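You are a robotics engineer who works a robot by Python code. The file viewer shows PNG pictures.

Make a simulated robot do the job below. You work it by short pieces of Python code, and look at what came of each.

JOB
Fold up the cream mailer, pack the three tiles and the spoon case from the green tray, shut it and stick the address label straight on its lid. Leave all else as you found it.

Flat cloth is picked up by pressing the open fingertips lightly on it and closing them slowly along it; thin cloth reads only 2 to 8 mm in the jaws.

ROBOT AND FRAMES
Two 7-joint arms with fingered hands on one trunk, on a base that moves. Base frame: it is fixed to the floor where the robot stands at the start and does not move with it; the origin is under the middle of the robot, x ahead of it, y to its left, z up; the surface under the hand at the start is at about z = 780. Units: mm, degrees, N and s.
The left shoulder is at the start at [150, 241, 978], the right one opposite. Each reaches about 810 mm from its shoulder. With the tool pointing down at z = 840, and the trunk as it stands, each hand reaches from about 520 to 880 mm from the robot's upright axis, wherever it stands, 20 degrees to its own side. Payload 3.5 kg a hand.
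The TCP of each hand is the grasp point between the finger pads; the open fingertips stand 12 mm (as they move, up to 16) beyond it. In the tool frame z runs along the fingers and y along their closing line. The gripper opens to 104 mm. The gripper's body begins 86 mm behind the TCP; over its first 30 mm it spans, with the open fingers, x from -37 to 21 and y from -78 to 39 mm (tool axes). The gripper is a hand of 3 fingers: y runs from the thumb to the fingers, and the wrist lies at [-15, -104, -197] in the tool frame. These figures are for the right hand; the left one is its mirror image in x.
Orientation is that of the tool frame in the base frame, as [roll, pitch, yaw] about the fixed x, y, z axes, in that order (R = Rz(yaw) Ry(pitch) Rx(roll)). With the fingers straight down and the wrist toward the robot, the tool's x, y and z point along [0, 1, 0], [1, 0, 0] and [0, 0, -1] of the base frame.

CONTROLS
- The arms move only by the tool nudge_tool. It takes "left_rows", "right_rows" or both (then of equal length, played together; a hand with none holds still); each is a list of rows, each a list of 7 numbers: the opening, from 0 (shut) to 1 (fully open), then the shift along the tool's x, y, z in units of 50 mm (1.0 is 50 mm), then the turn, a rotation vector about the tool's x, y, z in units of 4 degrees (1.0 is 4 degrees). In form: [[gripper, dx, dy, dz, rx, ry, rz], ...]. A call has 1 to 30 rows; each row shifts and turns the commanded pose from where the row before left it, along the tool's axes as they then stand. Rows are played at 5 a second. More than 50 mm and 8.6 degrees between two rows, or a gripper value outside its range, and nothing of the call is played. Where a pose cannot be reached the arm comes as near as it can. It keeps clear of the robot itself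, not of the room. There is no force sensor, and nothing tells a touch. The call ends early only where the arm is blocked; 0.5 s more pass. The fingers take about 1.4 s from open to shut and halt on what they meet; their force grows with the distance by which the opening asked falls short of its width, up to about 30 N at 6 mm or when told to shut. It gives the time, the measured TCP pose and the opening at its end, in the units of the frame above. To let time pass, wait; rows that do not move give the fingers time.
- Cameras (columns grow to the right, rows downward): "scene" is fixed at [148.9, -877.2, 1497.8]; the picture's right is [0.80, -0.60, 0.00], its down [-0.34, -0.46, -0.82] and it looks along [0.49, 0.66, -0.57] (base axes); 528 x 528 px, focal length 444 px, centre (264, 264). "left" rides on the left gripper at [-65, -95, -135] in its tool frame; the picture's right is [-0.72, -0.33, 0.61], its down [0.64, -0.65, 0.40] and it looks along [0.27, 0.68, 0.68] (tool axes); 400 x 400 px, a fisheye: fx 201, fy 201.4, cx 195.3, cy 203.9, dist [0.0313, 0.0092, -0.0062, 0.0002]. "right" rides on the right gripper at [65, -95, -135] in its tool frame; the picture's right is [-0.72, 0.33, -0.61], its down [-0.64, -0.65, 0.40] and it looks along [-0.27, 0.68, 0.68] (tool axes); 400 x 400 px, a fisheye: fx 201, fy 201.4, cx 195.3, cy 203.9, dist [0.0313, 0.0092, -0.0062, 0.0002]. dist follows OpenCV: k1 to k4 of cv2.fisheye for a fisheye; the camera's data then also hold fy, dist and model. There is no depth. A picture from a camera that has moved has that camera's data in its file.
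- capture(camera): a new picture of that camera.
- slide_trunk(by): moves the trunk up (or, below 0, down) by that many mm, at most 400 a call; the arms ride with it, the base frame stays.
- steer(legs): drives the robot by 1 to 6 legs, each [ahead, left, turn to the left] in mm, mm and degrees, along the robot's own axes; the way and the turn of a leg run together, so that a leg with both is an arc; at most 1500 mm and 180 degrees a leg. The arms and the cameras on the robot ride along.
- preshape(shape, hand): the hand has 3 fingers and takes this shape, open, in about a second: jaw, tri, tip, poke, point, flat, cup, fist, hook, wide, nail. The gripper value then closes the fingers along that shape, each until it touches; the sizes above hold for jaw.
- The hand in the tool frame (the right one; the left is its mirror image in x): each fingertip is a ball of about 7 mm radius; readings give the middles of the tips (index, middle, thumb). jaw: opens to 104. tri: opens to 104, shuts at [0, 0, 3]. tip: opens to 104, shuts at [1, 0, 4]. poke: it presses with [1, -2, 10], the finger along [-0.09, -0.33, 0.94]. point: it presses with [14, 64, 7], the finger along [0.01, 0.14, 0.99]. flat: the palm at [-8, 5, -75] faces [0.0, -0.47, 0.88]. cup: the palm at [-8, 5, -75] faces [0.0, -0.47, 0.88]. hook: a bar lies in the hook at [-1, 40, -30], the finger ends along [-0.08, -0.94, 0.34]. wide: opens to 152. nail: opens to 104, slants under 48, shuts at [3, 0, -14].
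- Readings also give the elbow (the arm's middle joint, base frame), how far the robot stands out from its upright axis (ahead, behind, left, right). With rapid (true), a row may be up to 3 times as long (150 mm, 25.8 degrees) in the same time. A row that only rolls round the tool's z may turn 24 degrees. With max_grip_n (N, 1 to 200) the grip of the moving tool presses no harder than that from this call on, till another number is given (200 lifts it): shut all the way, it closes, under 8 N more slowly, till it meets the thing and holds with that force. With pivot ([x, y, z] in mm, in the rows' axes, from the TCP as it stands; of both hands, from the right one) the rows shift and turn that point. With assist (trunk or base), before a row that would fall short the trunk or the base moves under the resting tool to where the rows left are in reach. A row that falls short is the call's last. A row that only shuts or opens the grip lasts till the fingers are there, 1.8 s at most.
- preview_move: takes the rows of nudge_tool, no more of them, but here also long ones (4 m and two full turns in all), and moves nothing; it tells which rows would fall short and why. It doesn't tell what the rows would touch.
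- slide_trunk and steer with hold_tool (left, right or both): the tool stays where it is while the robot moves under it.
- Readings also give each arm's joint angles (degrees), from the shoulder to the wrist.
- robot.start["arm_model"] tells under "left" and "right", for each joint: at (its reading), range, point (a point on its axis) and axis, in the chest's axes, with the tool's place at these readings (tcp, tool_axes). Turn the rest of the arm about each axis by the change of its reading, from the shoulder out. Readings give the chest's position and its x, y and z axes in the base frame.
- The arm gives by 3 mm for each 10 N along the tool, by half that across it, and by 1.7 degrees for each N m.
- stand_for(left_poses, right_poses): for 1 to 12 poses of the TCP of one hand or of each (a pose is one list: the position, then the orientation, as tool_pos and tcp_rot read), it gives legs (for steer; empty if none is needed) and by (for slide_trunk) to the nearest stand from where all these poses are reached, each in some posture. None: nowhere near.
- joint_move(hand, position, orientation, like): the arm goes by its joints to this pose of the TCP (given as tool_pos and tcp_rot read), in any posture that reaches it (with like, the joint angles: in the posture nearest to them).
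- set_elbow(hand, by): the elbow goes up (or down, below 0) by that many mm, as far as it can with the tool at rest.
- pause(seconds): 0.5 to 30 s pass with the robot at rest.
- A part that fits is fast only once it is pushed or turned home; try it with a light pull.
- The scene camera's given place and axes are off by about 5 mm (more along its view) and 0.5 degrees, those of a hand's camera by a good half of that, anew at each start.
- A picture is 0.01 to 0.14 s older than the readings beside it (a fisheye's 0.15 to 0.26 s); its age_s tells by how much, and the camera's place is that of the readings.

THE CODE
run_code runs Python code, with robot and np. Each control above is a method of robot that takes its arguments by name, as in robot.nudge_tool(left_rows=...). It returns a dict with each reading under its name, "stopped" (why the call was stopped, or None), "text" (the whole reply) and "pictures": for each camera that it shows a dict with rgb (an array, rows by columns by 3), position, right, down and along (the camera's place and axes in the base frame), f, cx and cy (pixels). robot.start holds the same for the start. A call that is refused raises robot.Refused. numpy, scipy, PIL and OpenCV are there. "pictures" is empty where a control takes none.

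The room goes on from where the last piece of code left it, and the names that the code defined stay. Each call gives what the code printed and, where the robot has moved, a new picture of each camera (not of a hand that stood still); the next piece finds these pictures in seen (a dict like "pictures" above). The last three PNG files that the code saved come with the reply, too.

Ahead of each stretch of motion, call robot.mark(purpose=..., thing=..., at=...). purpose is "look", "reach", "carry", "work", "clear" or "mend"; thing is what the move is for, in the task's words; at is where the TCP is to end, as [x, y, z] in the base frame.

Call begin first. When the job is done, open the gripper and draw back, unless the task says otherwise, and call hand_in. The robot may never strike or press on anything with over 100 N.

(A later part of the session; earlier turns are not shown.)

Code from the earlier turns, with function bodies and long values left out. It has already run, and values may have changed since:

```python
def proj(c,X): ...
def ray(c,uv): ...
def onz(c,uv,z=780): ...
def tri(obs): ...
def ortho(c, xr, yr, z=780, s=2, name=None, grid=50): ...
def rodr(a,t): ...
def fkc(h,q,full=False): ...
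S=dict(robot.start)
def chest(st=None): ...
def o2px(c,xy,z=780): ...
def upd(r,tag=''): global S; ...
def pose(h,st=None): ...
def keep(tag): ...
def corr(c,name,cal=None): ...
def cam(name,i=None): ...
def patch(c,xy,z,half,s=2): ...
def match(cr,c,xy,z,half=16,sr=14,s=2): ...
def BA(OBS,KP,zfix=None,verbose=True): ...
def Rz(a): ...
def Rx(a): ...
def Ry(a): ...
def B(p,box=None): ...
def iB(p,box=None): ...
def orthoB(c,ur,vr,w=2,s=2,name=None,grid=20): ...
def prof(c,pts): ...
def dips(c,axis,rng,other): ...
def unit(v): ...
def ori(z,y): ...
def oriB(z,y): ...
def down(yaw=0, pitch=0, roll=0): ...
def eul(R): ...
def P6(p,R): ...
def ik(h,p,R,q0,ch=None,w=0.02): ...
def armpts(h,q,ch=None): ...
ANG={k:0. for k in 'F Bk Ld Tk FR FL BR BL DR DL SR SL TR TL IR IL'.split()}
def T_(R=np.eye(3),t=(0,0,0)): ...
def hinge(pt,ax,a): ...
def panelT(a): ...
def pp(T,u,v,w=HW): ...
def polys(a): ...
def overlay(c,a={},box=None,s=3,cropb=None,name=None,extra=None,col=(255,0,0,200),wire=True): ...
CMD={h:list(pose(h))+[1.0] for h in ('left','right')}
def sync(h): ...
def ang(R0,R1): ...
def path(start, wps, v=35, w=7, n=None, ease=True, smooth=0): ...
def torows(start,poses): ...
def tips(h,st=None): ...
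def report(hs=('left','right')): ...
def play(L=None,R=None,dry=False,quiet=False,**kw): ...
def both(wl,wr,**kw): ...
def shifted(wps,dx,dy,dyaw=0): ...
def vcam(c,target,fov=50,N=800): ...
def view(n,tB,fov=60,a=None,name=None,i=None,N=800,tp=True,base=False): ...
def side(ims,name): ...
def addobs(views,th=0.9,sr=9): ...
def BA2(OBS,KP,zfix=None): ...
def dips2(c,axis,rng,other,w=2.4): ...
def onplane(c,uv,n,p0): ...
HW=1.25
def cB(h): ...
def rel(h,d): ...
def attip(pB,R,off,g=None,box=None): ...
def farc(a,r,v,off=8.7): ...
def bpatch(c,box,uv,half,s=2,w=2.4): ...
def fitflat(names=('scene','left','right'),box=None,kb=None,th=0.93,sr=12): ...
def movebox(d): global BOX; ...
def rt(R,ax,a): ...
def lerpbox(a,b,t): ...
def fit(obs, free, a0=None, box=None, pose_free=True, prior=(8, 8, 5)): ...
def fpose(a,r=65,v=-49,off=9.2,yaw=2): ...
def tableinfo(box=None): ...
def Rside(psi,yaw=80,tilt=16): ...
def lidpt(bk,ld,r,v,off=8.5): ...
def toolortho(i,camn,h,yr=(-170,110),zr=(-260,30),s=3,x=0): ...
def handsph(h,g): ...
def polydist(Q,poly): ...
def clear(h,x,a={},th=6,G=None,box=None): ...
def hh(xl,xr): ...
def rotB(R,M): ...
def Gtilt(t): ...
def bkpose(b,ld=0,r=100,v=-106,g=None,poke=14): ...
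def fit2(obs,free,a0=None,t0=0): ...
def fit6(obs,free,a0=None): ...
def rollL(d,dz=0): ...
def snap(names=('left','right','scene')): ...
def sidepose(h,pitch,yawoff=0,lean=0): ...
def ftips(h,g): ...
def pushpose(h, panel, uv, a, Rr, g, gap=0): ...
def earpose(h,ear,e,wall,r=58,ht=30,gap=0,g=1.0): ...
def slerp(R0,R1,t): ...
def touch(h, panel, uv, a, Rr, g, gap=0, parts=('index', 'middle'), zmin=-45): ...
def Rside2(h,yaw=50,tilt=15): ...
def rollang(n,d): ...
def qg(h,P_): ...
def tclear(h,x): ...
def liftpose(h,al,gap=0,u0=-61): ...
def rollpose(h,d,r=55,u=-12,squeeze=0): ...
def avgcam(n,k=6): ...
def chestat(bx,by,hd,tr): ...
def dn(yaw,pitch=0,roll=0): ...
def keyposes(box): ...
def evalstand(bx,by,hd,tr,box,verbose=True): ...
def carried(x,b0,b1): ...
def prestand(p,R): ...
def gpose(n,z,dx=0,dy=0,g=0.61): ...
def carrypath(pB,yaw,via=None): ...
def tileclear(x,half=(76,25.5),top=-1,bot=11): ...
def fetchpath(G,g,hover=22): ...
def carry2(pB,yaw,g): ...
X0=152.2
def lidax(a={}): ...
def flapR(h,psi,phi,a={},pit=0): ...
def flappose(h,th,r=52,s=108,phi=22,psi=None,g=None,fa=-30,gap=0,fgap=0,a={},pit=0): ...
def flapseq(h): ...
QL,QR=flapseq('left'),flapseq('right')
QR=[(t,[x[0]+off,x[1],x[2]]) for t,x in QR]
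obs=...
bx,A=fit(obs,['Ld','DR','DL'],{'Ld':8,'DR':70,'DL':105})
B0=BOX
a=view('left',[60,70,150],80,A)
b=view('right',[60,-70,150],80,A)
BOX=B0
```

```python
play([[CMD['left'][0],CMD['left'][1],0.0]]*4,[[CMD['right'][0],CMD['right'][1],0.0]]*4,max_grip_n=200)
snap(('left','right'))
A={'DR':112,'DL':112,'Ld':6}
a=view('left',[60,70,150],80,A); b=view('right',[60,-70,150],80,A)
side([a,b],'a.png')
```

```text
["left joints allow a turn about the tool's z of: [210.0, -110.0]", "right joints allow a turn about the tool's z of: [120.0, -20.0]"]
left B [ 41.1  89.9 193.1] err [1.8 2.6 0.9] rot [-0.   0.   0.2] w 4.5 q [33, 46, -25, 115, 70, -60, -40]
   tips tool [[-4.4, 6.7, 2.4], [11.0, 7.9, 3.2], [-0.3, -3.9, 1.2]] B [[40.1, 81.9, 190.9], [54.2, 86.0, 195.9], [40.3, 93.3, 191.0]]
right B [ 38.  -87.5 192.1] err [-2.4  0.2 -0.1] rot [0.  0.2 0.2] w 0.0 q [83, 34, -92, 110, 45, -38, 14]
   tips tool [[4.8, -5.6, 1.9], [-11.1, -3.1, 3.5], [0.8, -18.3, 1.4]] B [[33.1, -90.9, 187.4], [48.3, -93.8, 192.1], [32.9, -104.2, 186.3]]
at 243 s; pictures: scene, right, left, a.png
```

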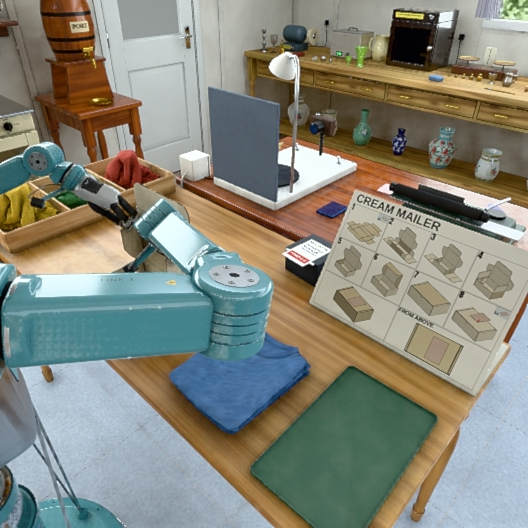

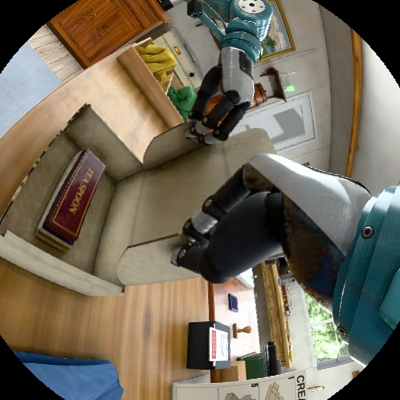

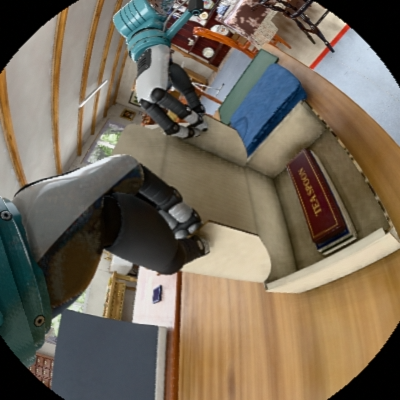

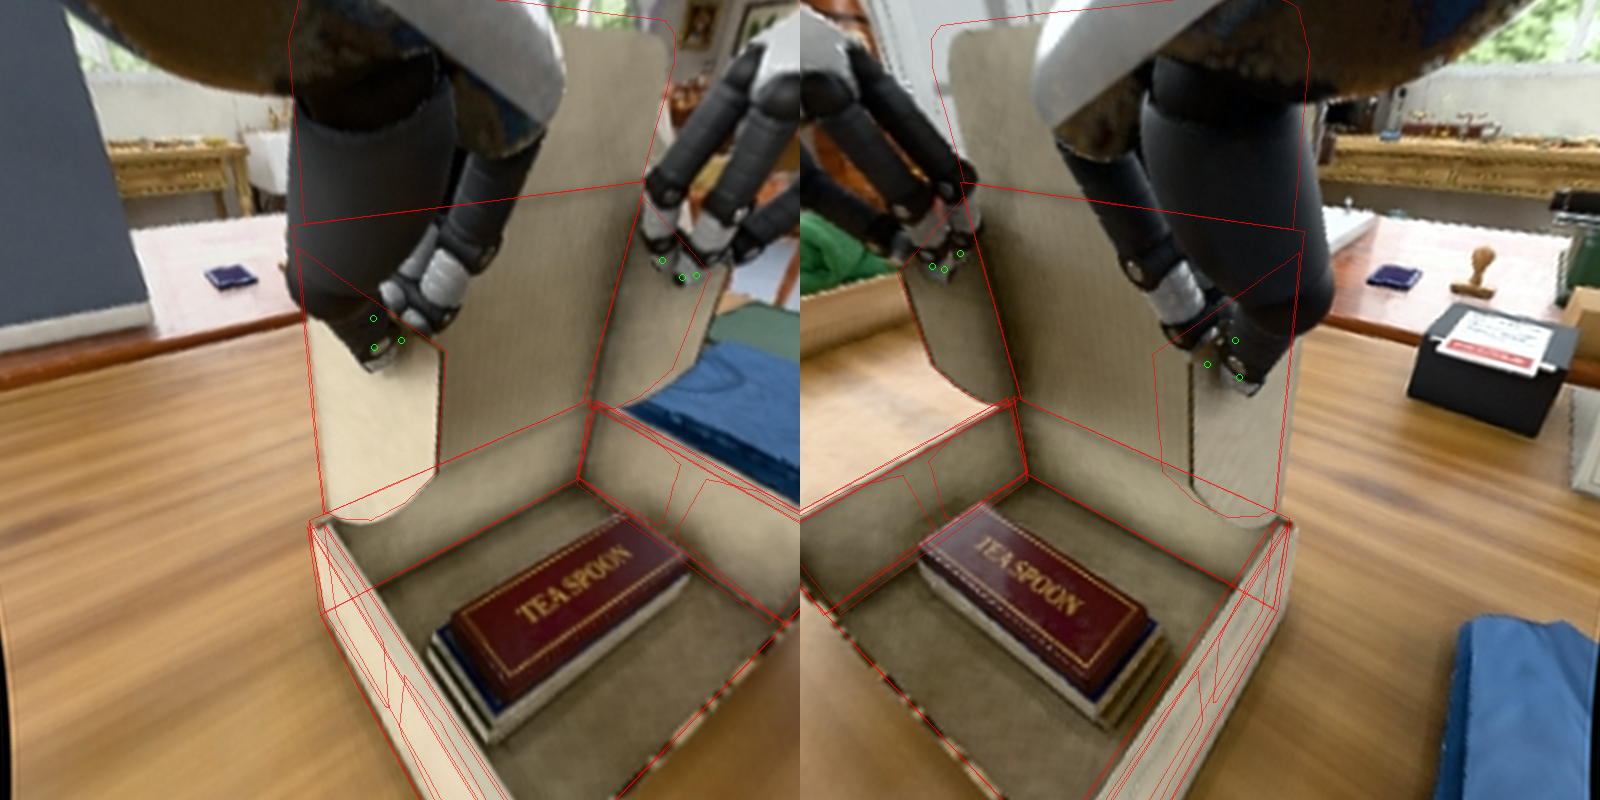

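```python
A0={'Ld':4}
def flappose2(h,th,r,s,psi,phi,pit,off,g=0.0,a=A0,d=7.3):
    o,es,ev,en=lidax(a); sg=1 if h=='left' else -1; ea=sg*ev; t_=np.radians(th)
    Tt=o+es*s+ea*(105.3+r*np.cos(t_)+d*np.sin(t_))+en*(r*np.sin(t_)-d*np.cos(t_))
    return list(attip(Tt,flapR(h,psi,phi,a,pit),np.array(off,float),g))
o,es,ev,en=lidax(A0); PIN={}
for h,sg in(('left',1),('right',-1)):
    off=np.array(S[h+'_fingertips'][2]); X=iB(CMD[h][0]+CMD[h][1]@off)-o; a_=X@ev*sg-105.3; n_=X@en
    r=np.sqrt(a_**2+n_**2-7.3**2); th=np.degrees(np.arctan2(n_,a_)+np.arctan2(7.3,r)); PIN[h]=(th,r,X@es,off); print(h,PIN[h])
OV={}
for h in PIN:
    th0,r,s,off=PIN[h]; OV[h]=[]
    for f in (0.2,0.45,0.7,0.88,1):
        th=th0+(137-th0)*f; OV[h].append((th,flappose2(h,th,r,s,-22-22*f,24+5*f,16+6*f,off)))
for (tl,l),(tr,r) in zip(OV['left'],OV['right']):
    A={**A0,'DL':tl,'DR':tr}
    print(round(tl),round(tr),iB(l[0]).round(0),iB(r[0]).round(0),[c for c in clear('left',l,A,th=12).split() if c[0]!='D'],[c for c in clear('right',r,A,th=12).split() if c[0]!='D'],hh(l,r))
play([x for _,x in OV['left']],[x for _,x in OV['right']],dry=True)
```

```text
left (np.float64(116.96580228594357), np.float64(45.599813018494494), np.float64(113.57479769026823), array([-0.3, -3.9,  1.2]))
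right (np.float64(99.49953534205564), np.float64(46.14517755675961), np.float64(109.86602107686767), array([  0.8, -18.3,   1.4]))
121 107 [ 40.  85. 192.] [ 41. -83. 193.] [] [] middle-middle 87
126 116 [ 42.  81. 192.] [ 44. -76. 193.] [] [] index-index 77
131 126 [ 44.  78. 192.] [ 48. -69. 194.] [] [] index-index 66
135 132 [ 46.  75. 193.] [ 52. -65. 194.] [] ['Ld:middle[z4]9'] index-index 58
137 137 [ 47.  74. 193.] [ 54. -62. 194.] [] ['Ld:middle[z4]7', 'Tk:middle[z-24]9'] index-index 54
preview 5 rows: every row is in reach
left fingertips at the last pose, as now bent (base frame): [[446.0, 28.0, 972.0], [455.0, 38.0, 980.0], [440.0, 38.0, 972.0]]
right fingertips at the last pose, as now bent (base frame): [[468.0, -101.0, 971.0], [482.0, -106.0, 978.0], [467.0, -113.0, 969.0]]
at 243 s; pictures: scene
```

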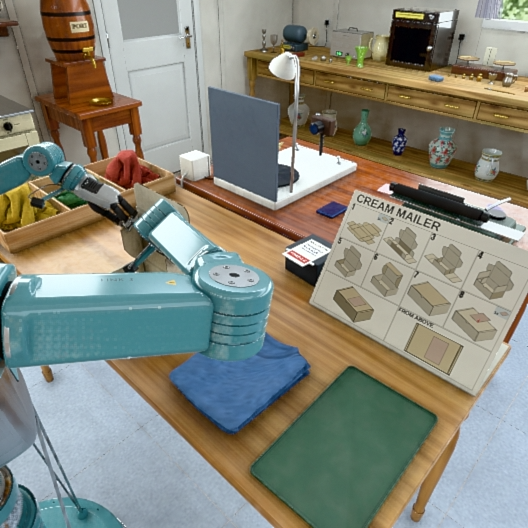

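```python
OV={}
for h,tg in(('left',141),('right',137)):
    th0,r,s,off=PIN[h]; OV[h]=[]
    for f in (0.2,0.45,0.7,0.88,1):
        th=th0+(tg-th0)*f; OV[h].append((th,flappose2(h,th,r,s,-22-22*f,24+5*f,16+6*f,off)))
play([x for _,x in OV['left']],[x for _,x in OV['right']])
snap(('left','right'))
A={'DR':135,'DL':135,'Ld':3}
a=view('left',[60,40,150],85,A); b=view('right',[60,-40,150],85,A)
side([a,b],'a.png')
```

```text
["left joints allow a turn about the tool's z of: [250.0, -50.0]", "right joints allow a turn about the tool's z of: [110.0, -220.0]"]
left B [ 50.3  75.5 191.9] err [ 0.4  4.1 -0.6] rot [-0.2  0.2 -0.1] w 4.4 q [22, 36, -23, 126, 30, -57, -17]
   tips tool [[-6.3, 7.2, 2.7], [10.4, 7.6, 3.5], [-1.5, -3.6, 0.4]] B [[51.5, 66.0, 189.0], [62.8, 75.9, 196.5], [47.7, 77.4, 189.7]]
right B [ 53.  -64.8 192.4] err [-0.7 -2.6 -1.6] rot [ 0.2  0.5 -0.2] w 0.0 q [70, 23, -85, 112, 9, -63, 37]
   tips tool [[4.8, -5.6, 1.9], [-10.9, -5.3, 2.1], [0.8, -18.3, 1.4]] B [[48.2, -66.4, 186.7], [58.3, -75.8, 194.2], [43.8, -78.9, 184.9]]
at 244 s; pictures: scene, right, left, a.png
```

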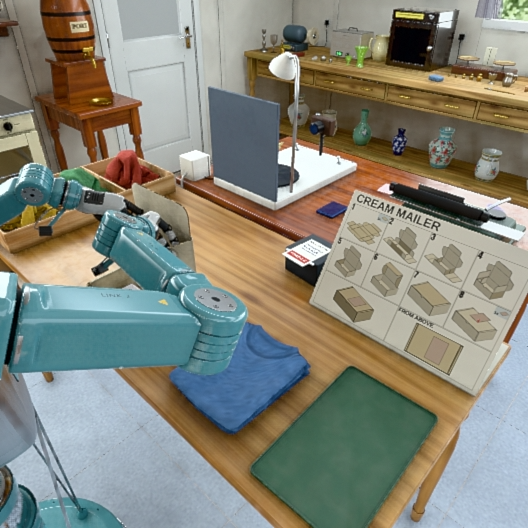

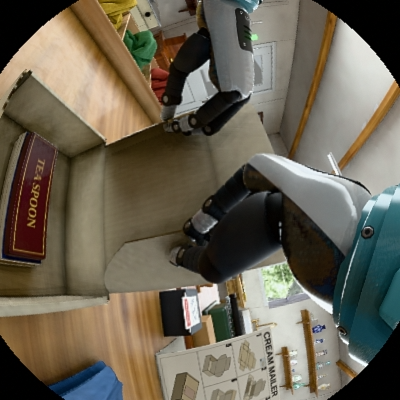

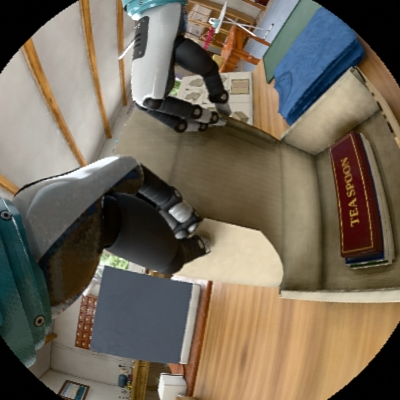

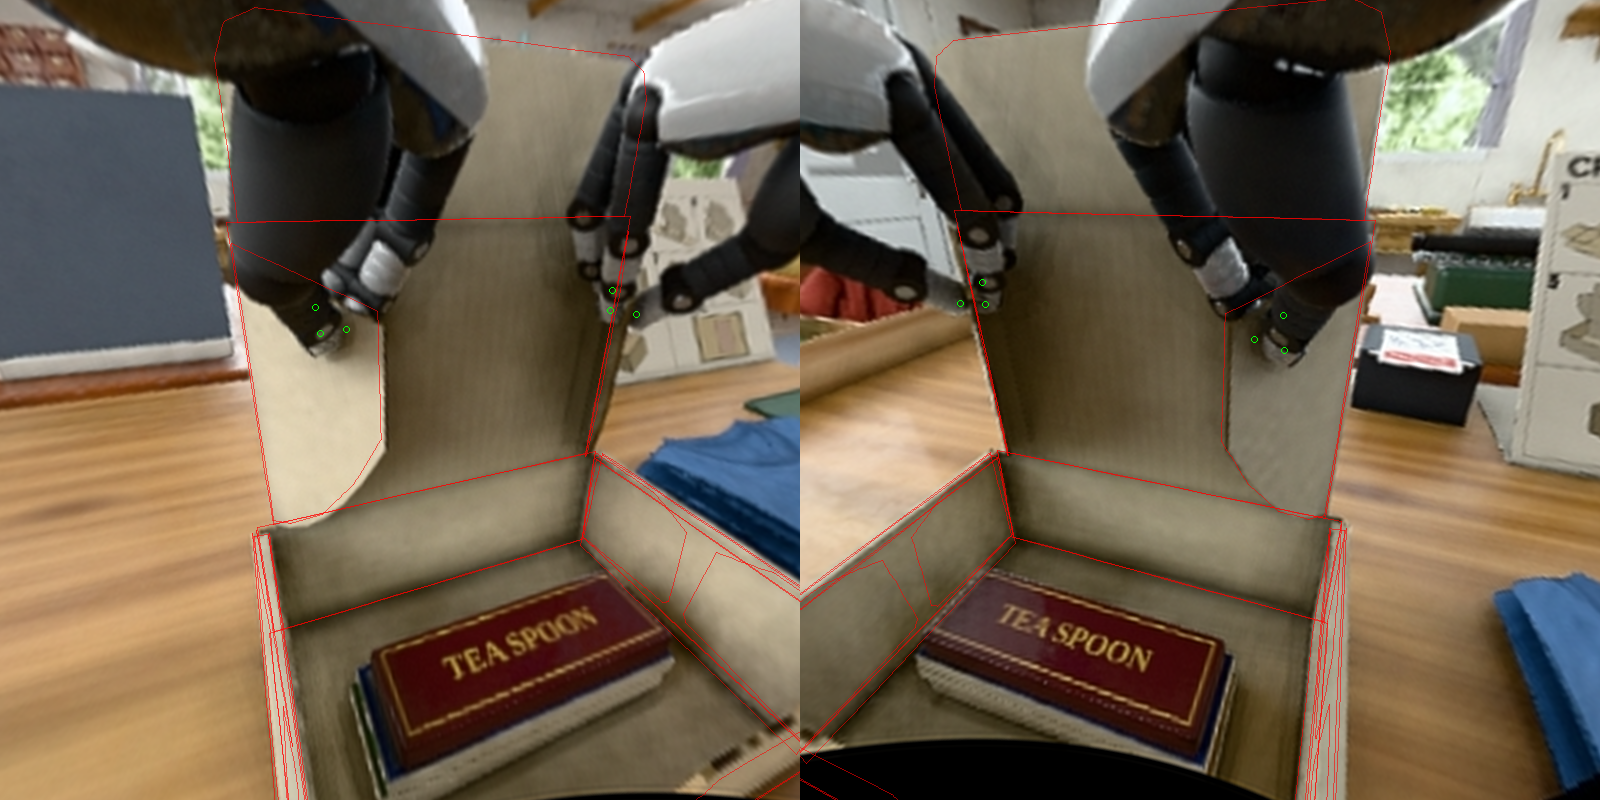

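```python
A={'DR':135,'DL':135,'Ld':3}
a=view('left',[55,-85,140],32,A,tp=False); 
b=view('right',[55,85,140],32,A,tp=False)
side([a,b],'a.png')
for h in('left','right'): print(h,iB(cam(h)['position']).round(0))
o,es,ev,en=lidax({'Ld':3})
for h,sg in(('left',1),('right',-1)):
    tp=iB(tips(h)); X=(tp[2]+(tp[0]*11+tp[1]*6)/17)/2-o; a_=X@ev*sg-105.3; n_=X@en; print(h,np.degrees(np.arctan2(n_,a_)),np.hypot(a_,n_))
```

```text
left [-117.  105.  237.]
right [-115.  -97.  243.]
left 134.55558038132347 45.3780385905949
right 130.68719247863328 47.57624025458853
at 244 s; pictures: a.png
```

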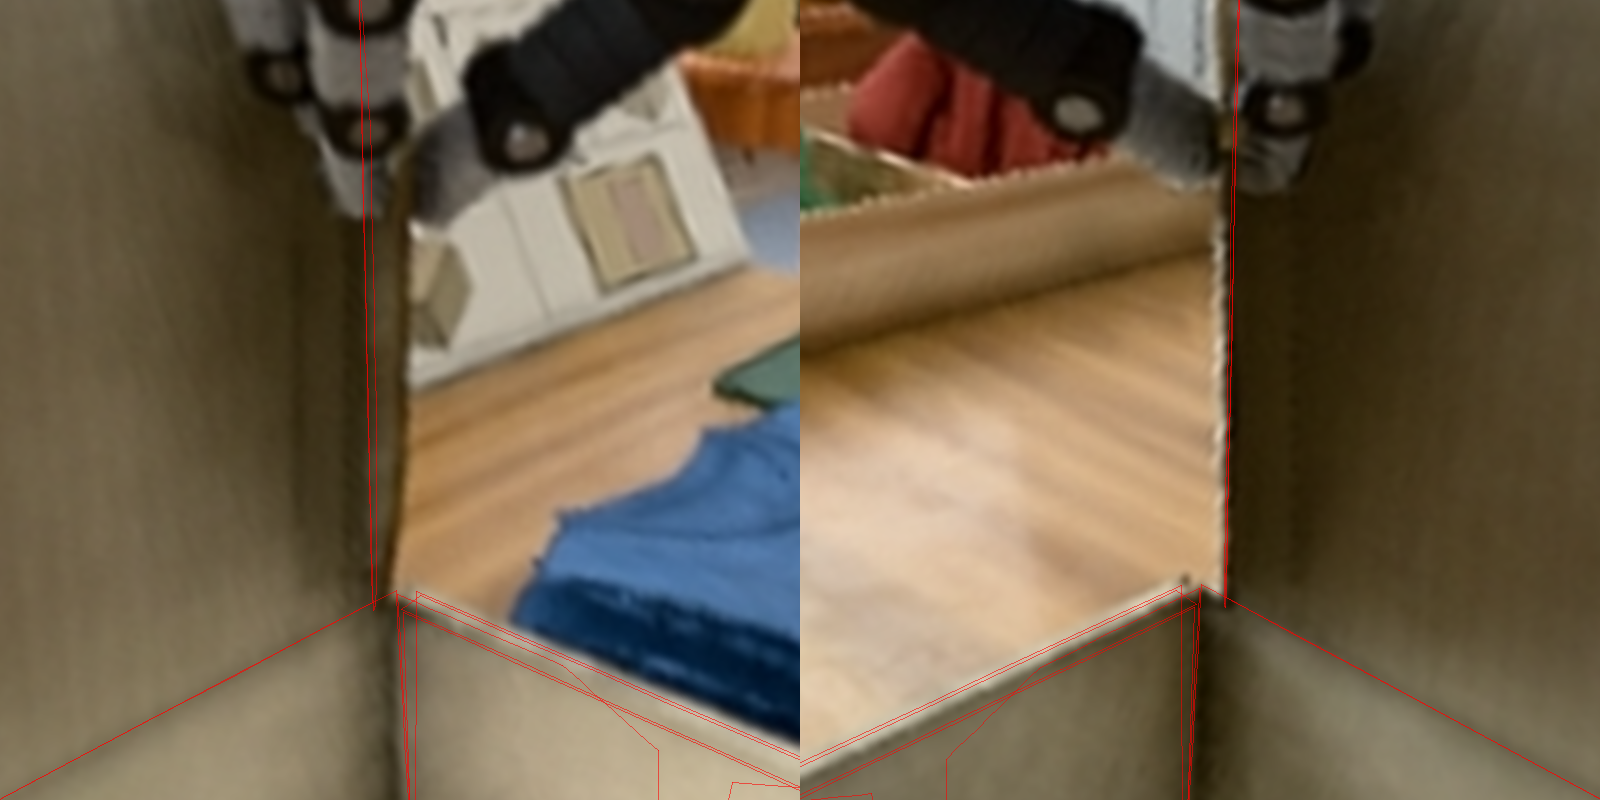

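```python
Q={}
for h,tg in(('left',143),('right',141)):
    th0,r,s,off=PIN[h]
    x=flappose2(h,tg,r,s,-46,29,22,off); Q[h]=[x,x]
    e=flappose(h,90,r=50,s=112,psi=-14,g=0.5,gap=9,pit=14,phi=26,a={'Ld':2})
    Q[h]+=path(x,[e],n=5)
    for k,g in zip(range(2,7),(0.12,0.25,0.38,0.5,0.5)): Q[h][k][2]=g
for l,r in zip(Q['left'],Q['right']): print([c for c in clear('right',r,{'Ld':2},th=12).split() if c[0]!='D'],hh(l,r))
play(Q['left'],Q['right'])
snap()
A={'DR':92,'DL':92,'Ld':2}
a=view('left',[60,70,150],80,A); b=view('right',[60,-70,150],80,A)
side([a,b],'a.png')
```

```text
['Ld:middle[z4]8', 'Tk:middle[z-24]11'] palm1-palm1 46
['Ld:middle[z4]8', 'Tk:middle[z-24]11'] palm1-palm1 46
['Ld:middle[z4]7', 'Tk:middle[z-19]12'] index-index 50
['Ld:middle[z4]10'] index-index 59
[] middle-middle 65
[] middle-middle 71
[] middle-middle 76
["left joints allow a turn about the tool's z of: [220.0, -120.0]", "right joints allow a turn about the tool's z of: [130.0, -10.0]"]
left B [ 40.   92.8 199.5] err [ 0.6  1.4 -0.4] rot [-0.4 -0.1 -0.3] w 50.4 q [36, 49, -27, 113, 78, -59, -51]
   tips tool [[-7.0, 33.1, 3.6], [10.8, 33.0, 3.6], [0.1, -35.4, 3.0]] B [[39.9, 58.8, 200.7], [55.6, 62.7, 207.9], [36.6, 126.6, 189.1]]
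right B [ 38.  -91.7 202.3] err [-1.1 -0.4  2.4] rot [0.1 0.2 0.4] w 52.4 q [89, 35, -96, 110, 54, -31, 3]
   tips tool [[5.7, 32.1, 4.3], [-11.2, 32.9, 4.2], [0.0, -38.2, 2.7]] B [[39.1, -58.8, 203.1], [54.2, -61.7, 210.2], [34.1, -128.3, 191.7]]
at 246 s; pictures: scene, right, left, a.png
```

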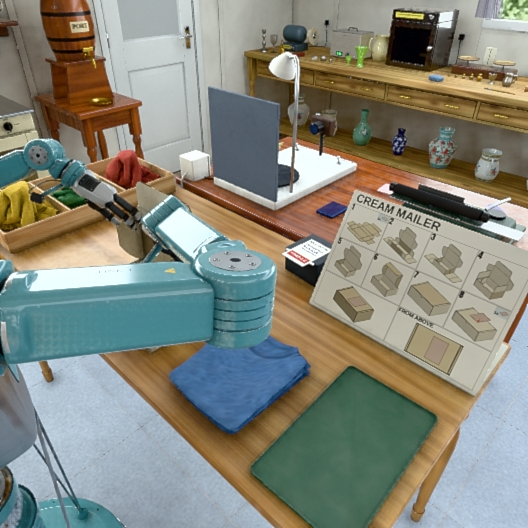

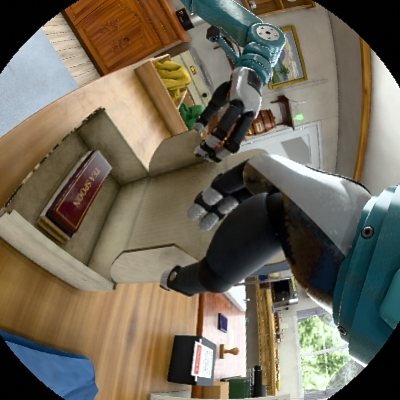

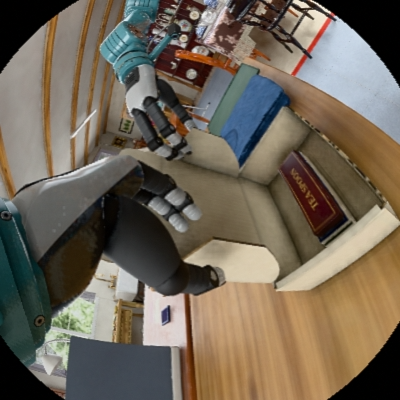

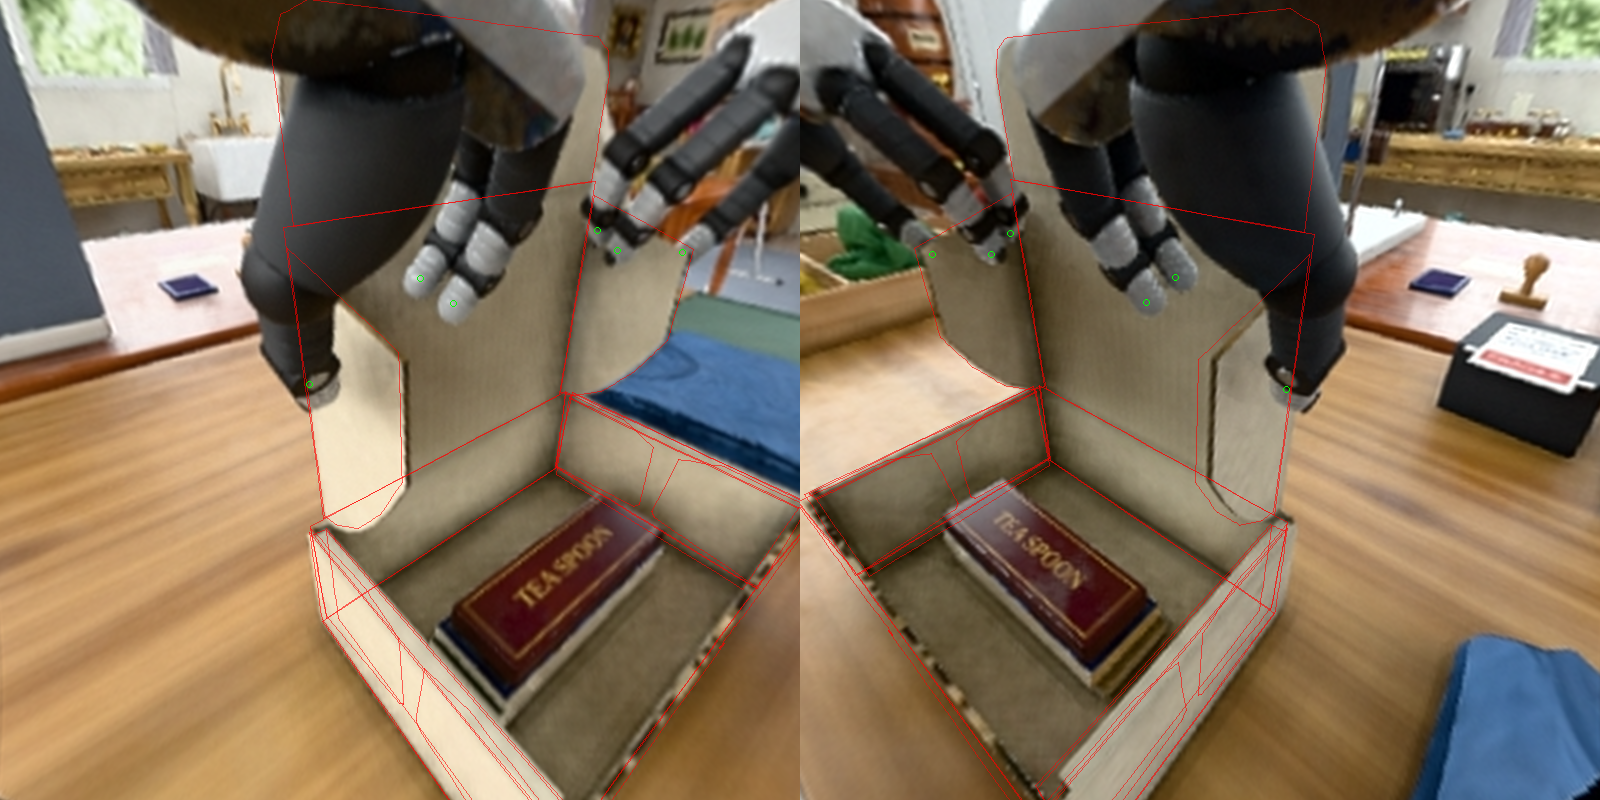

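```python
keep('flaps')
a=view('left',[45,105,130],50,None,N=900,tp=False); b=view('right',[45,-105,130],50,None,N=900,tp=False)
side([a,b],'a.png')
a=view('left',[45,105,130],50,A,N=900,tp=False); b=view('right',[45,-105,130],50,A,N=900,tp=False)
side([a,b],'b.png')
```

```text
at 246 s; pictures: a.png, b.png
```

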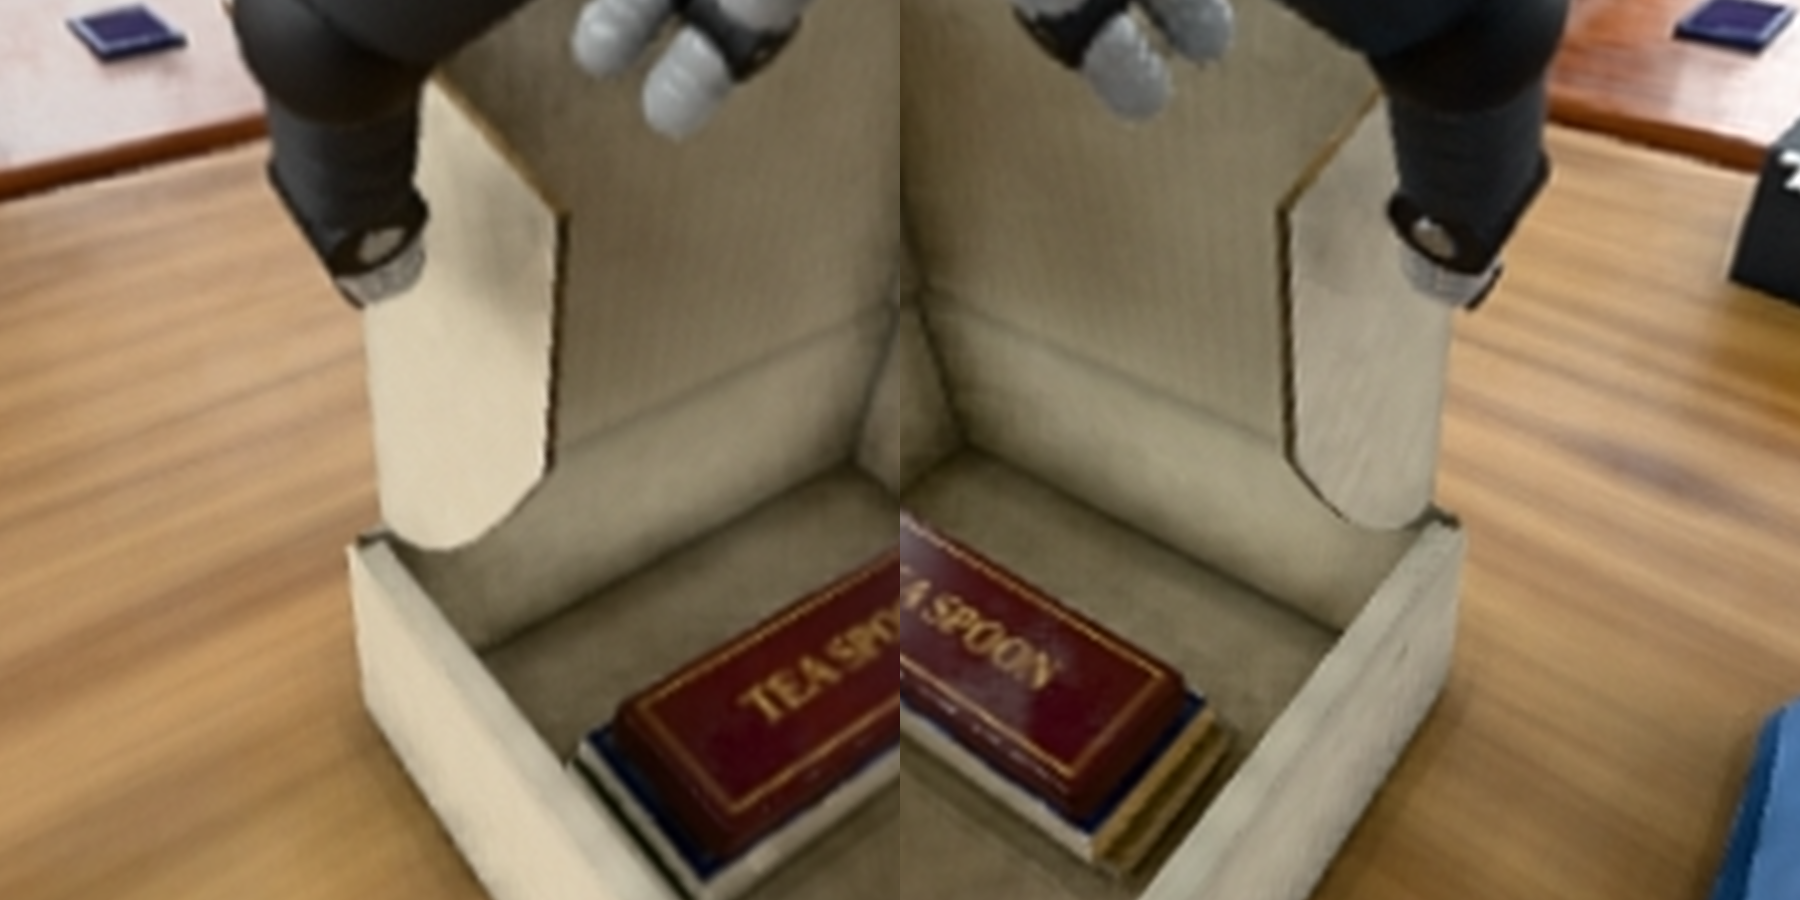

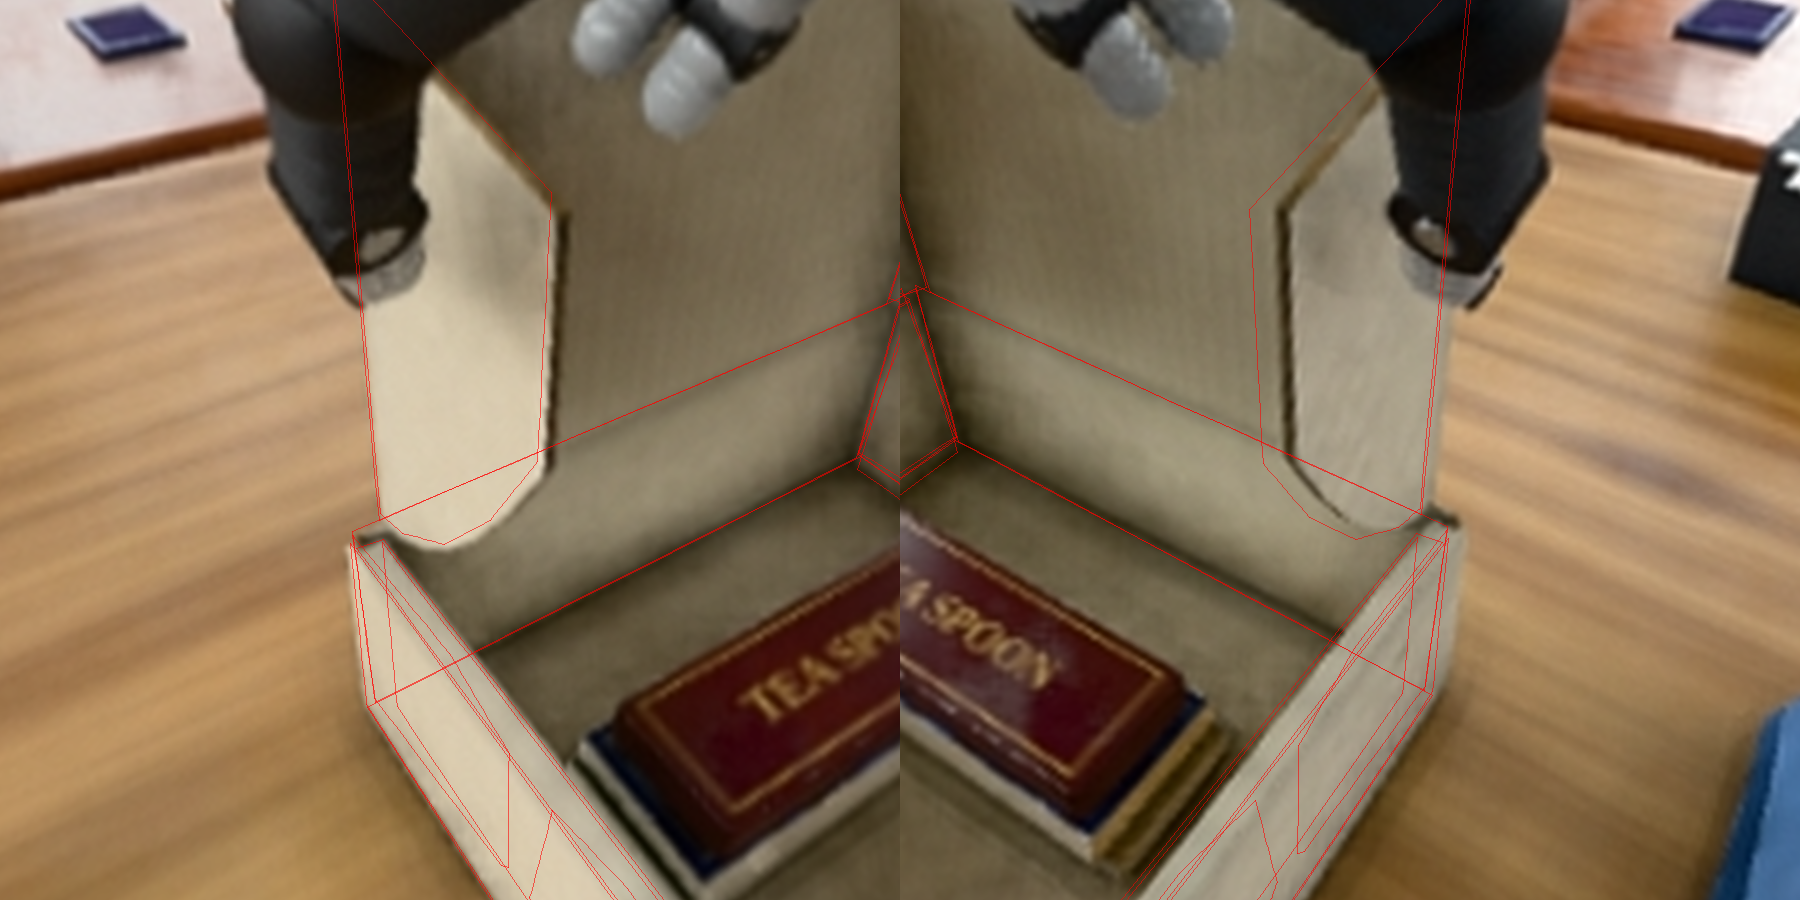

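```python
movebox([0,-1.3,0.2])
ANG.update({'DR':90,'DL':93.5,'Ld':2})
XT=303.9
def sideR(h,lean,psi=0,pit=0):
    sg=1 if h=='left' else -1; ea=np.array([0,sg,0.]); en=np.array([-1,0,0.]); es=np.array([0,0,1.]); c,s=np.cos(np.radians(psi)),np.sin(np.radians(psi))
    y=-ea*c+en*s; m=ea*s+en*c; z=-es*np.cos(np.radians(lean))-m*np.sin(np.radians(lean))
    cp,sp=np.cos(np.radians(pit)),np.sin(np.radians(pit)); y,z=y*cp-z*sp,z*cp+y*sp
    return Rz(BOX['yaw'])@np.column_stack([np.cross(y,z),y,z])
def support(gap,s=142,v=48,lean=80,g=0.7):
    T=panelT({})['Ld']; return list(attip(pp(T,X0+s,v,HW+8.3+gap),sideR('left',lean,0,4),ftips('left',g)[1],g))
def tuckpose(th,ld=None,r=54,v=48,lean=None,gap=0,g=0.3):
    ld=ANG['Ld'] if ld is None else ld
    lean=np.interp(th+ld,[0,95,170],[0,15,62]) if lean is None else lean
    return touch('right','Tk',(XT+r,v),{'Tk':th,'Ld':ld},sideR('right',lean,-4,0),g,gap,parts=('index','middle','thumb'))
SUP=support(0); print('sup',iB(SUP[0]).round(0),clear('left',SUP,th=14))
for th in (0,10,20,30,45,60,70,80):
    x=tuckpose(th); A={'Tk':th}
    print(th,iB(x[0]).round(0),clear('right',x,A,th=8),'|',[c for c in clear('left',SUP,A,th=12).split() if c[0]=='T'],hh(SUP,x))
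T0=tuckpose(0,gap=7)
wr=[(rel('right',[-4,4,45]),None,0.45),(B([50,-35,318]),slerp(CMD['right'][1],T0[1],0.6),0.33),(T0[0]+[0,0,36],T0[1],0.3),T0]
Rr=path(CMD['right'],wr,v=27,smooth=1)
Ll=path(CMD['left'],[(B([35,92,208]),slerp(CMD['left'][1],SUP[1],0.5),0.62),support(16),support(3)],n=len(Rr),smooth=1)
for l,r in zip(Ll,Rr): print(iB(l[0]).round(0),iB(r[0]).round(0),clear('left',l,th=10),'|',clear('right',r,th=12),hh(l,r))
play(Ll,Rr+[tuckpose(t) for t in (20,45,70)],dry=True)
```

```text
{'o': array([409.72080734, -49.01650116, 781.7       ]), 'yaw': 11.0}
sup [ 76.  92. 208.] Ld:index[z4]3 Ld:middle[z4]0 Tk:middle[z4]5
0 [103.  26. 285.] Tk:index[z-12]0 Tk:thumb[z-12]0 | ['Tk:middle[z4]5'] middle-index 52
10 [ 92.  26. 288.] Tk:index[z4]0 Tk:thumb[z-12]1 | ['Tk:middle[z4]5'] middle-index 52
20 [ 81.  26. 288.] Tk:index[z4]0 Tk:thumb[z3]2 | ['Tk:middle[z4]4'] middle-index 50
30 [ 71.  26. 287.] Tk:index[z4]0 Tk:thumb[z3]2 | ['Tk:middle[z4]4'] middle-index 46
45 [ 56.  26. 281.] Tk:index[z4]0 Tk:thumb[z3]2 | ['Tk:middle[z4]3'] middle-index 37
60 [ 43.  26. 271.] Tk:index[z4]0 Tk:thumb[z3]2 | ['Tk:middle[z4]3'] middle-index 24
70 [ 36.  26. 262.] Tk:index[z4]0 Tk:thumb[z3]2 | ['Tk:middle[z4]2'] middle-index 13
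80 [ 30.  26. 253.] Tk:index[z4]0 Tk:middle[z4]7 Tk:thumb[z3]2 | ['Tk:middle[z-58]-1', 'Tk:palm2[z-86]10'] middle-index 3
[ 39.  93. 201.] [ 37. -89. 216.]  | DR:thumb[z3]6 middle-middle 75
[ 38.  92. 202.] [ 37. -85. 237.]  |  middle-middle 76
[ 37.  92. 204.] [ 38. -75. 260.]  |  middle-index 70
[ 36.  92. 206.] [ 42. -61. 281.]  |  middle-index 67
[ 36.  92. 207.] [ 47. -46. 301.]  |  middle-index 68
[ 39.  92. 208.] [ 57. -30. 314.]  |  middle-index 74
[ 44.  92. 208.] [ 72. -13. 319.]  |  middle-index 81
[ 49.  92. 208.] [ 90.   6. 320.]  | Tk:index[z4]12 Tk:thumb[z3]11 middle-index 88
[ 54.  92. 209.] [104.  20. 315.]  | Tk:index[z4]9 Tk:thumb[z3]11 middle-index 87
[ 61.  92. 209.] [110.  25. 300.]  | Tk:index[z4]7 Tk:thumb[z-2]9 middle-index 74
[ 73.  92. 208.] [110.  26. 285.] Ld:index[z4]6 Ld:middle[z4]3 Tk:middle[z4]7 | Tk:index[z-12]7 Tk:thumb[z-17]7 middle-index 55
preview 14 rows: every row is in reach
left fingertips at the last pose, as now bent (base frame): [[471.0, 24.0, 984.0], [474.0, 24.0, 1001.0], [463.0, 91.0, 989.0]]
right fingertips at the last pose, as now bent (base frame): [[429.0, 15.0, 1040.0], [445.0, 18.0, 1043.0], [443.0, -54.0, 1042.0]]
at 246 s; pictures: scene
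```

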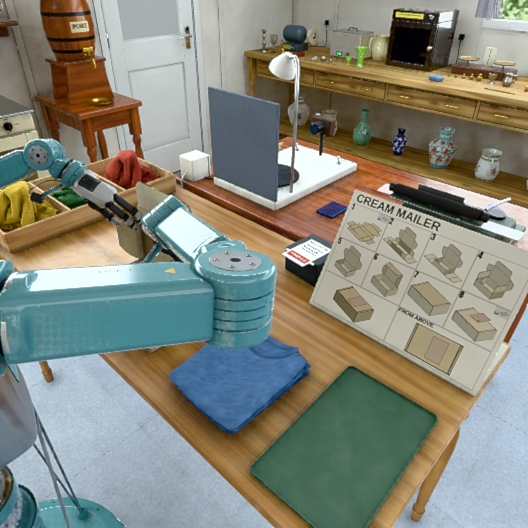

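```python
def support(gap,ld=7,s=141,v=48,lean=82,g=0.7):
    T=panelT({'Ld':ld})['Ld']; return list(attip(pp(T,X0+s,v,HW+8.3+gap),sideR('left',lean,0,4),ftips('left',g)[1],g))
SUP=support(0)
T0=tuckpose(0,gap=7)
wr=[(rel('right',[-4,4,45]),None,0.45),(B([50,-35,324]),slerp(CMD['right'][1],T0[1],0.6),0.33),(T0[0]+[0,0,42],T0[1],0.3),T0]
Rr=path(CMD['right'],wr,v=27,smooth=1)
Ll=path(CMD['left'],[(B([35,92,208]),slerp(CMD['left'][1],SUP[1],0.5),0.62),SUP],n=len(Rr),smooth=1)
print([clear('left',l,th=8)+clear('right',r,th=10) for l,r in zip(Ll,Rr)])
robot.mark(purpose='reach',thing='tuck flap of the lid',at=T0[0].tolist())
play(qg('left',Ll),qg('right',Rr))
snap()
a=view('left',[70,40,200],90,{}); b=view('right',[80,20,220],80,{})
side([a,b],'a.png'); view('scene',[40,0,170],30,{},'b.png')
```

```text
['DR:thumb[z3]6', '', '', '', '', '', '', '', '', 'Tk:index[z4]8', 'Tk:index[z-12]7 Tk:thumb[z-17]7']
["left joints allow a turn about the tool's z of: [170.0, -160.0]", "right joints allow a turn about the tool's z of: [100.0, 0.0]"]
left B [ 65.8  93.2 206.1] err [ 1.7  2.  -0.1] rot [-0.   0.2 -0.1] w 74.0 q [15, 51, -30, 119, 43, -10, -80]
   tips tool [[-5.9, 43.2, 4.4], [10.7, 42.7, 3.8], [0.1, -44.1, 2.8]] B [[66.2, 49.8, 200.0], [68.0, 50.3, 216.6], [71.7, 137.0, 205.4]]
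right B [110.4  25.9 286.3] err [0.1 0.3 1.3] rot [0.1 0.  0.4] w 33.2 q [99, -16, -81, 21, 112, -72, -54]
   tips tool [[6.1, 24.0, 4.2], [-11.1, 23.0, 3.9], [0.3, -24.6, 3.3]] B [[105.8, 50.3, 282.1], [122.9, 48.2, 282.5], [108.5, 1.4, 283.0]]
at 249 s; pictures: scene, right, left, a.png, b.png
```

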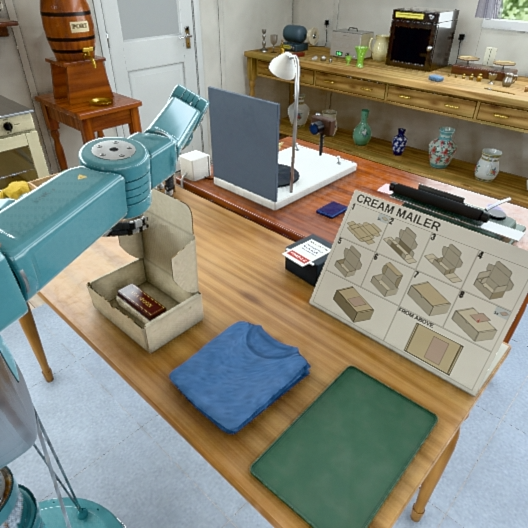

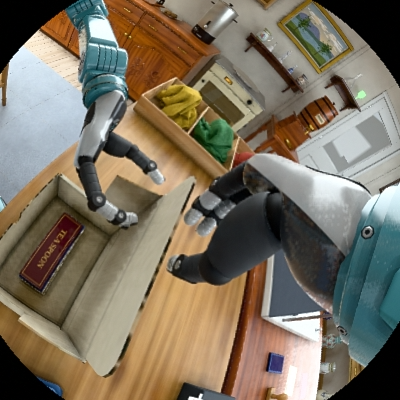

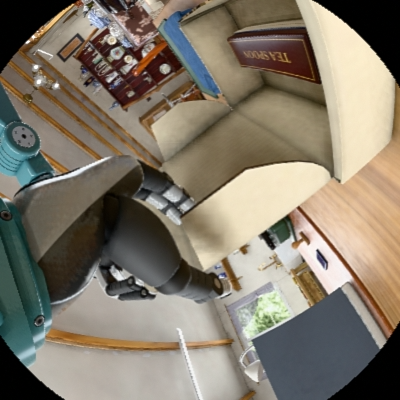

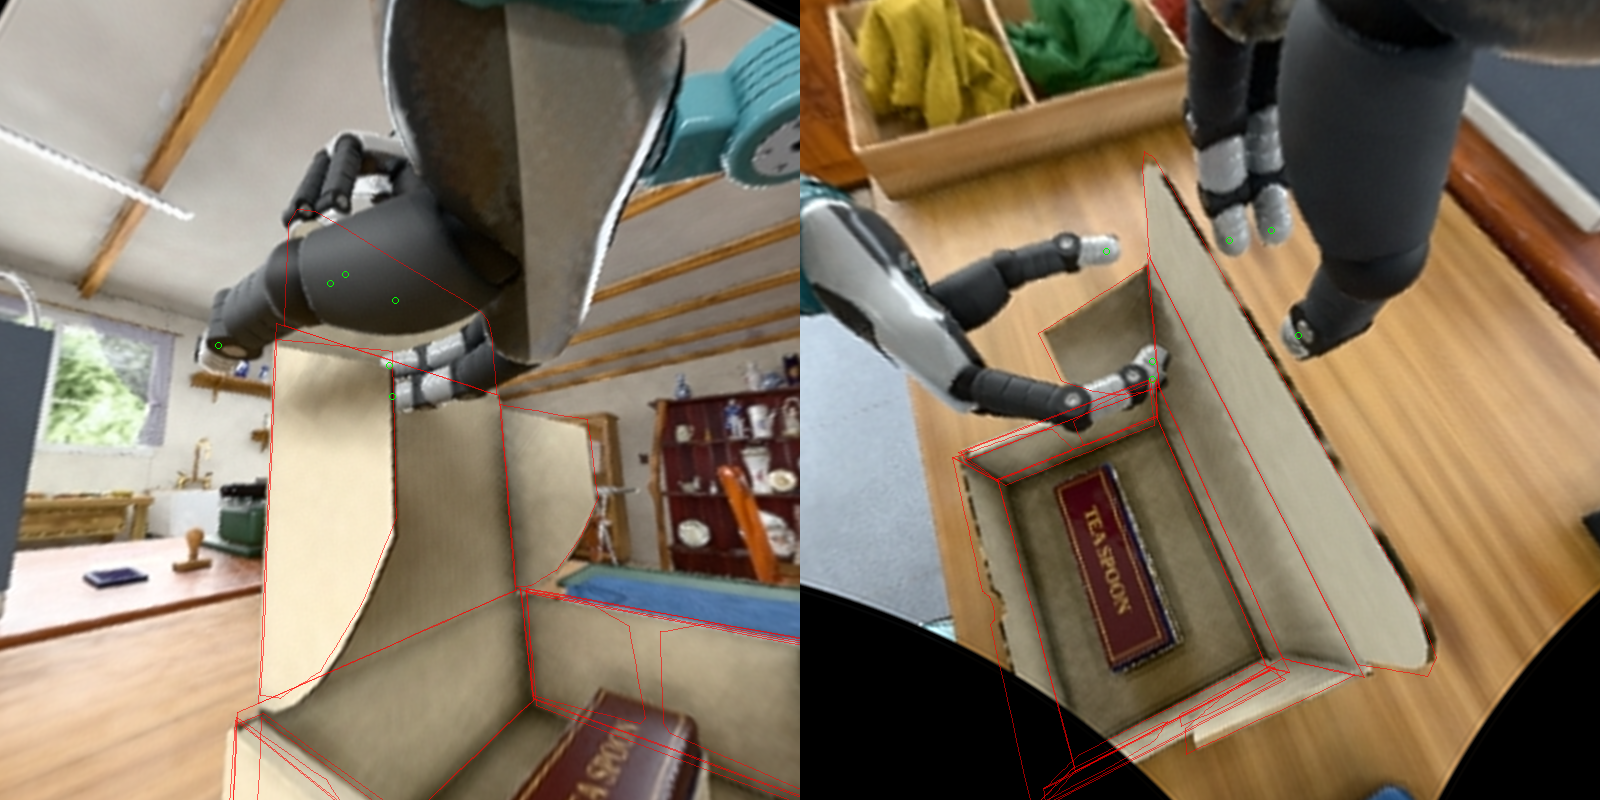

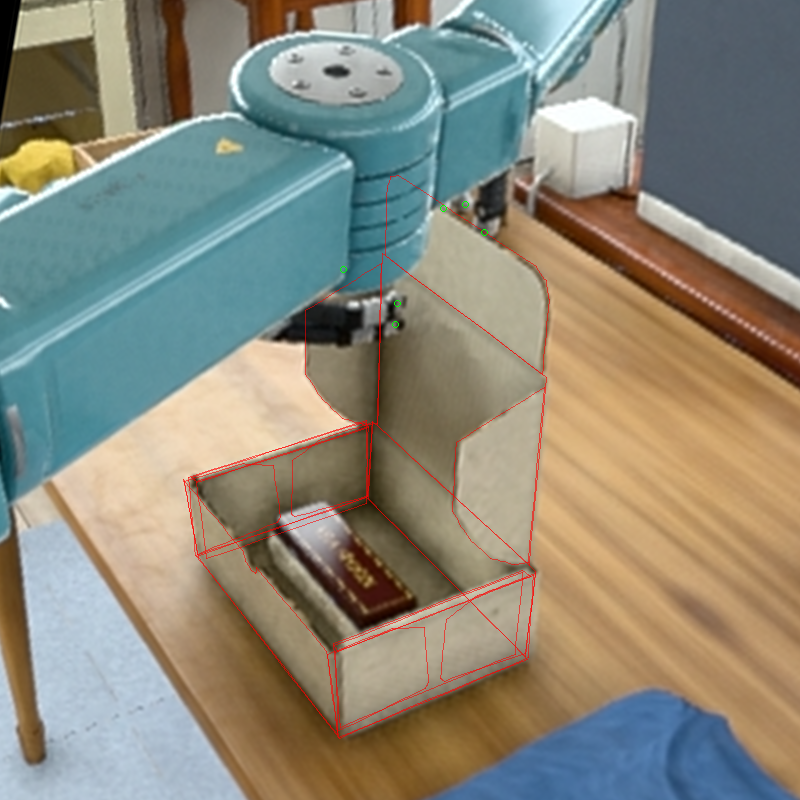

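```python
Rr=[tuckpose(t,l,r=53) for t,l in ((0,2),(1,5),(7,7),(16,7),(27,7),(39,7),(51,7),(61,7))]
print([hh(SUP,x) for x in Rr[-2:]])
robot.mark(purpose='work',thing='tuck flap of the lid',at=Rr[-1][0].tolist())
play(None,Rr); report(('left',))
snap()
A={'Tk':61,'Ld':7}
a=view('scene',[40,0,170],30,A); b=view('right',[50,20,220],90,A)
side([a,b],'a.png')
```

```text
['middle-index 31', 'middle-index 21']
["right joints allow a turn about the tool's z of: [130.0, -60.0]"]
right B [ 25.1  26.4 268.9] err [-1.   0.6  3.5] rot [ 0.3  0.1 -0.3] w 30.8 q [104, 7, -95, 83, 96, -48, -14]
   tips tool [[6.9, 21.5, 4.0], [-11.1, 23.0, 3.9], [0.2, -24.2, 2.1]] B [[20.7, 48.3, 263.8], [38.4, 48.5, 267.2], [23.4, 2.3, 266.7]]
left B [ 62.3  93.8 206.3] err [-1.8  2.   0.1] rot [-0.   0.1 -0.4] w 74.5 q [15, 52, -30, 120, 43, -10, -80]
   tips tool [[-5.9, 43.2, 4.4], [10.2, 43.2, 4.9], [0.1, -44.1, 2.8]] B [[62.6, 50.4, 200.3], [65.3, 50.4, 216.1], [68.5, 137.6, 205.6]]
at 251 s; pictures: scene, right, a.png
```

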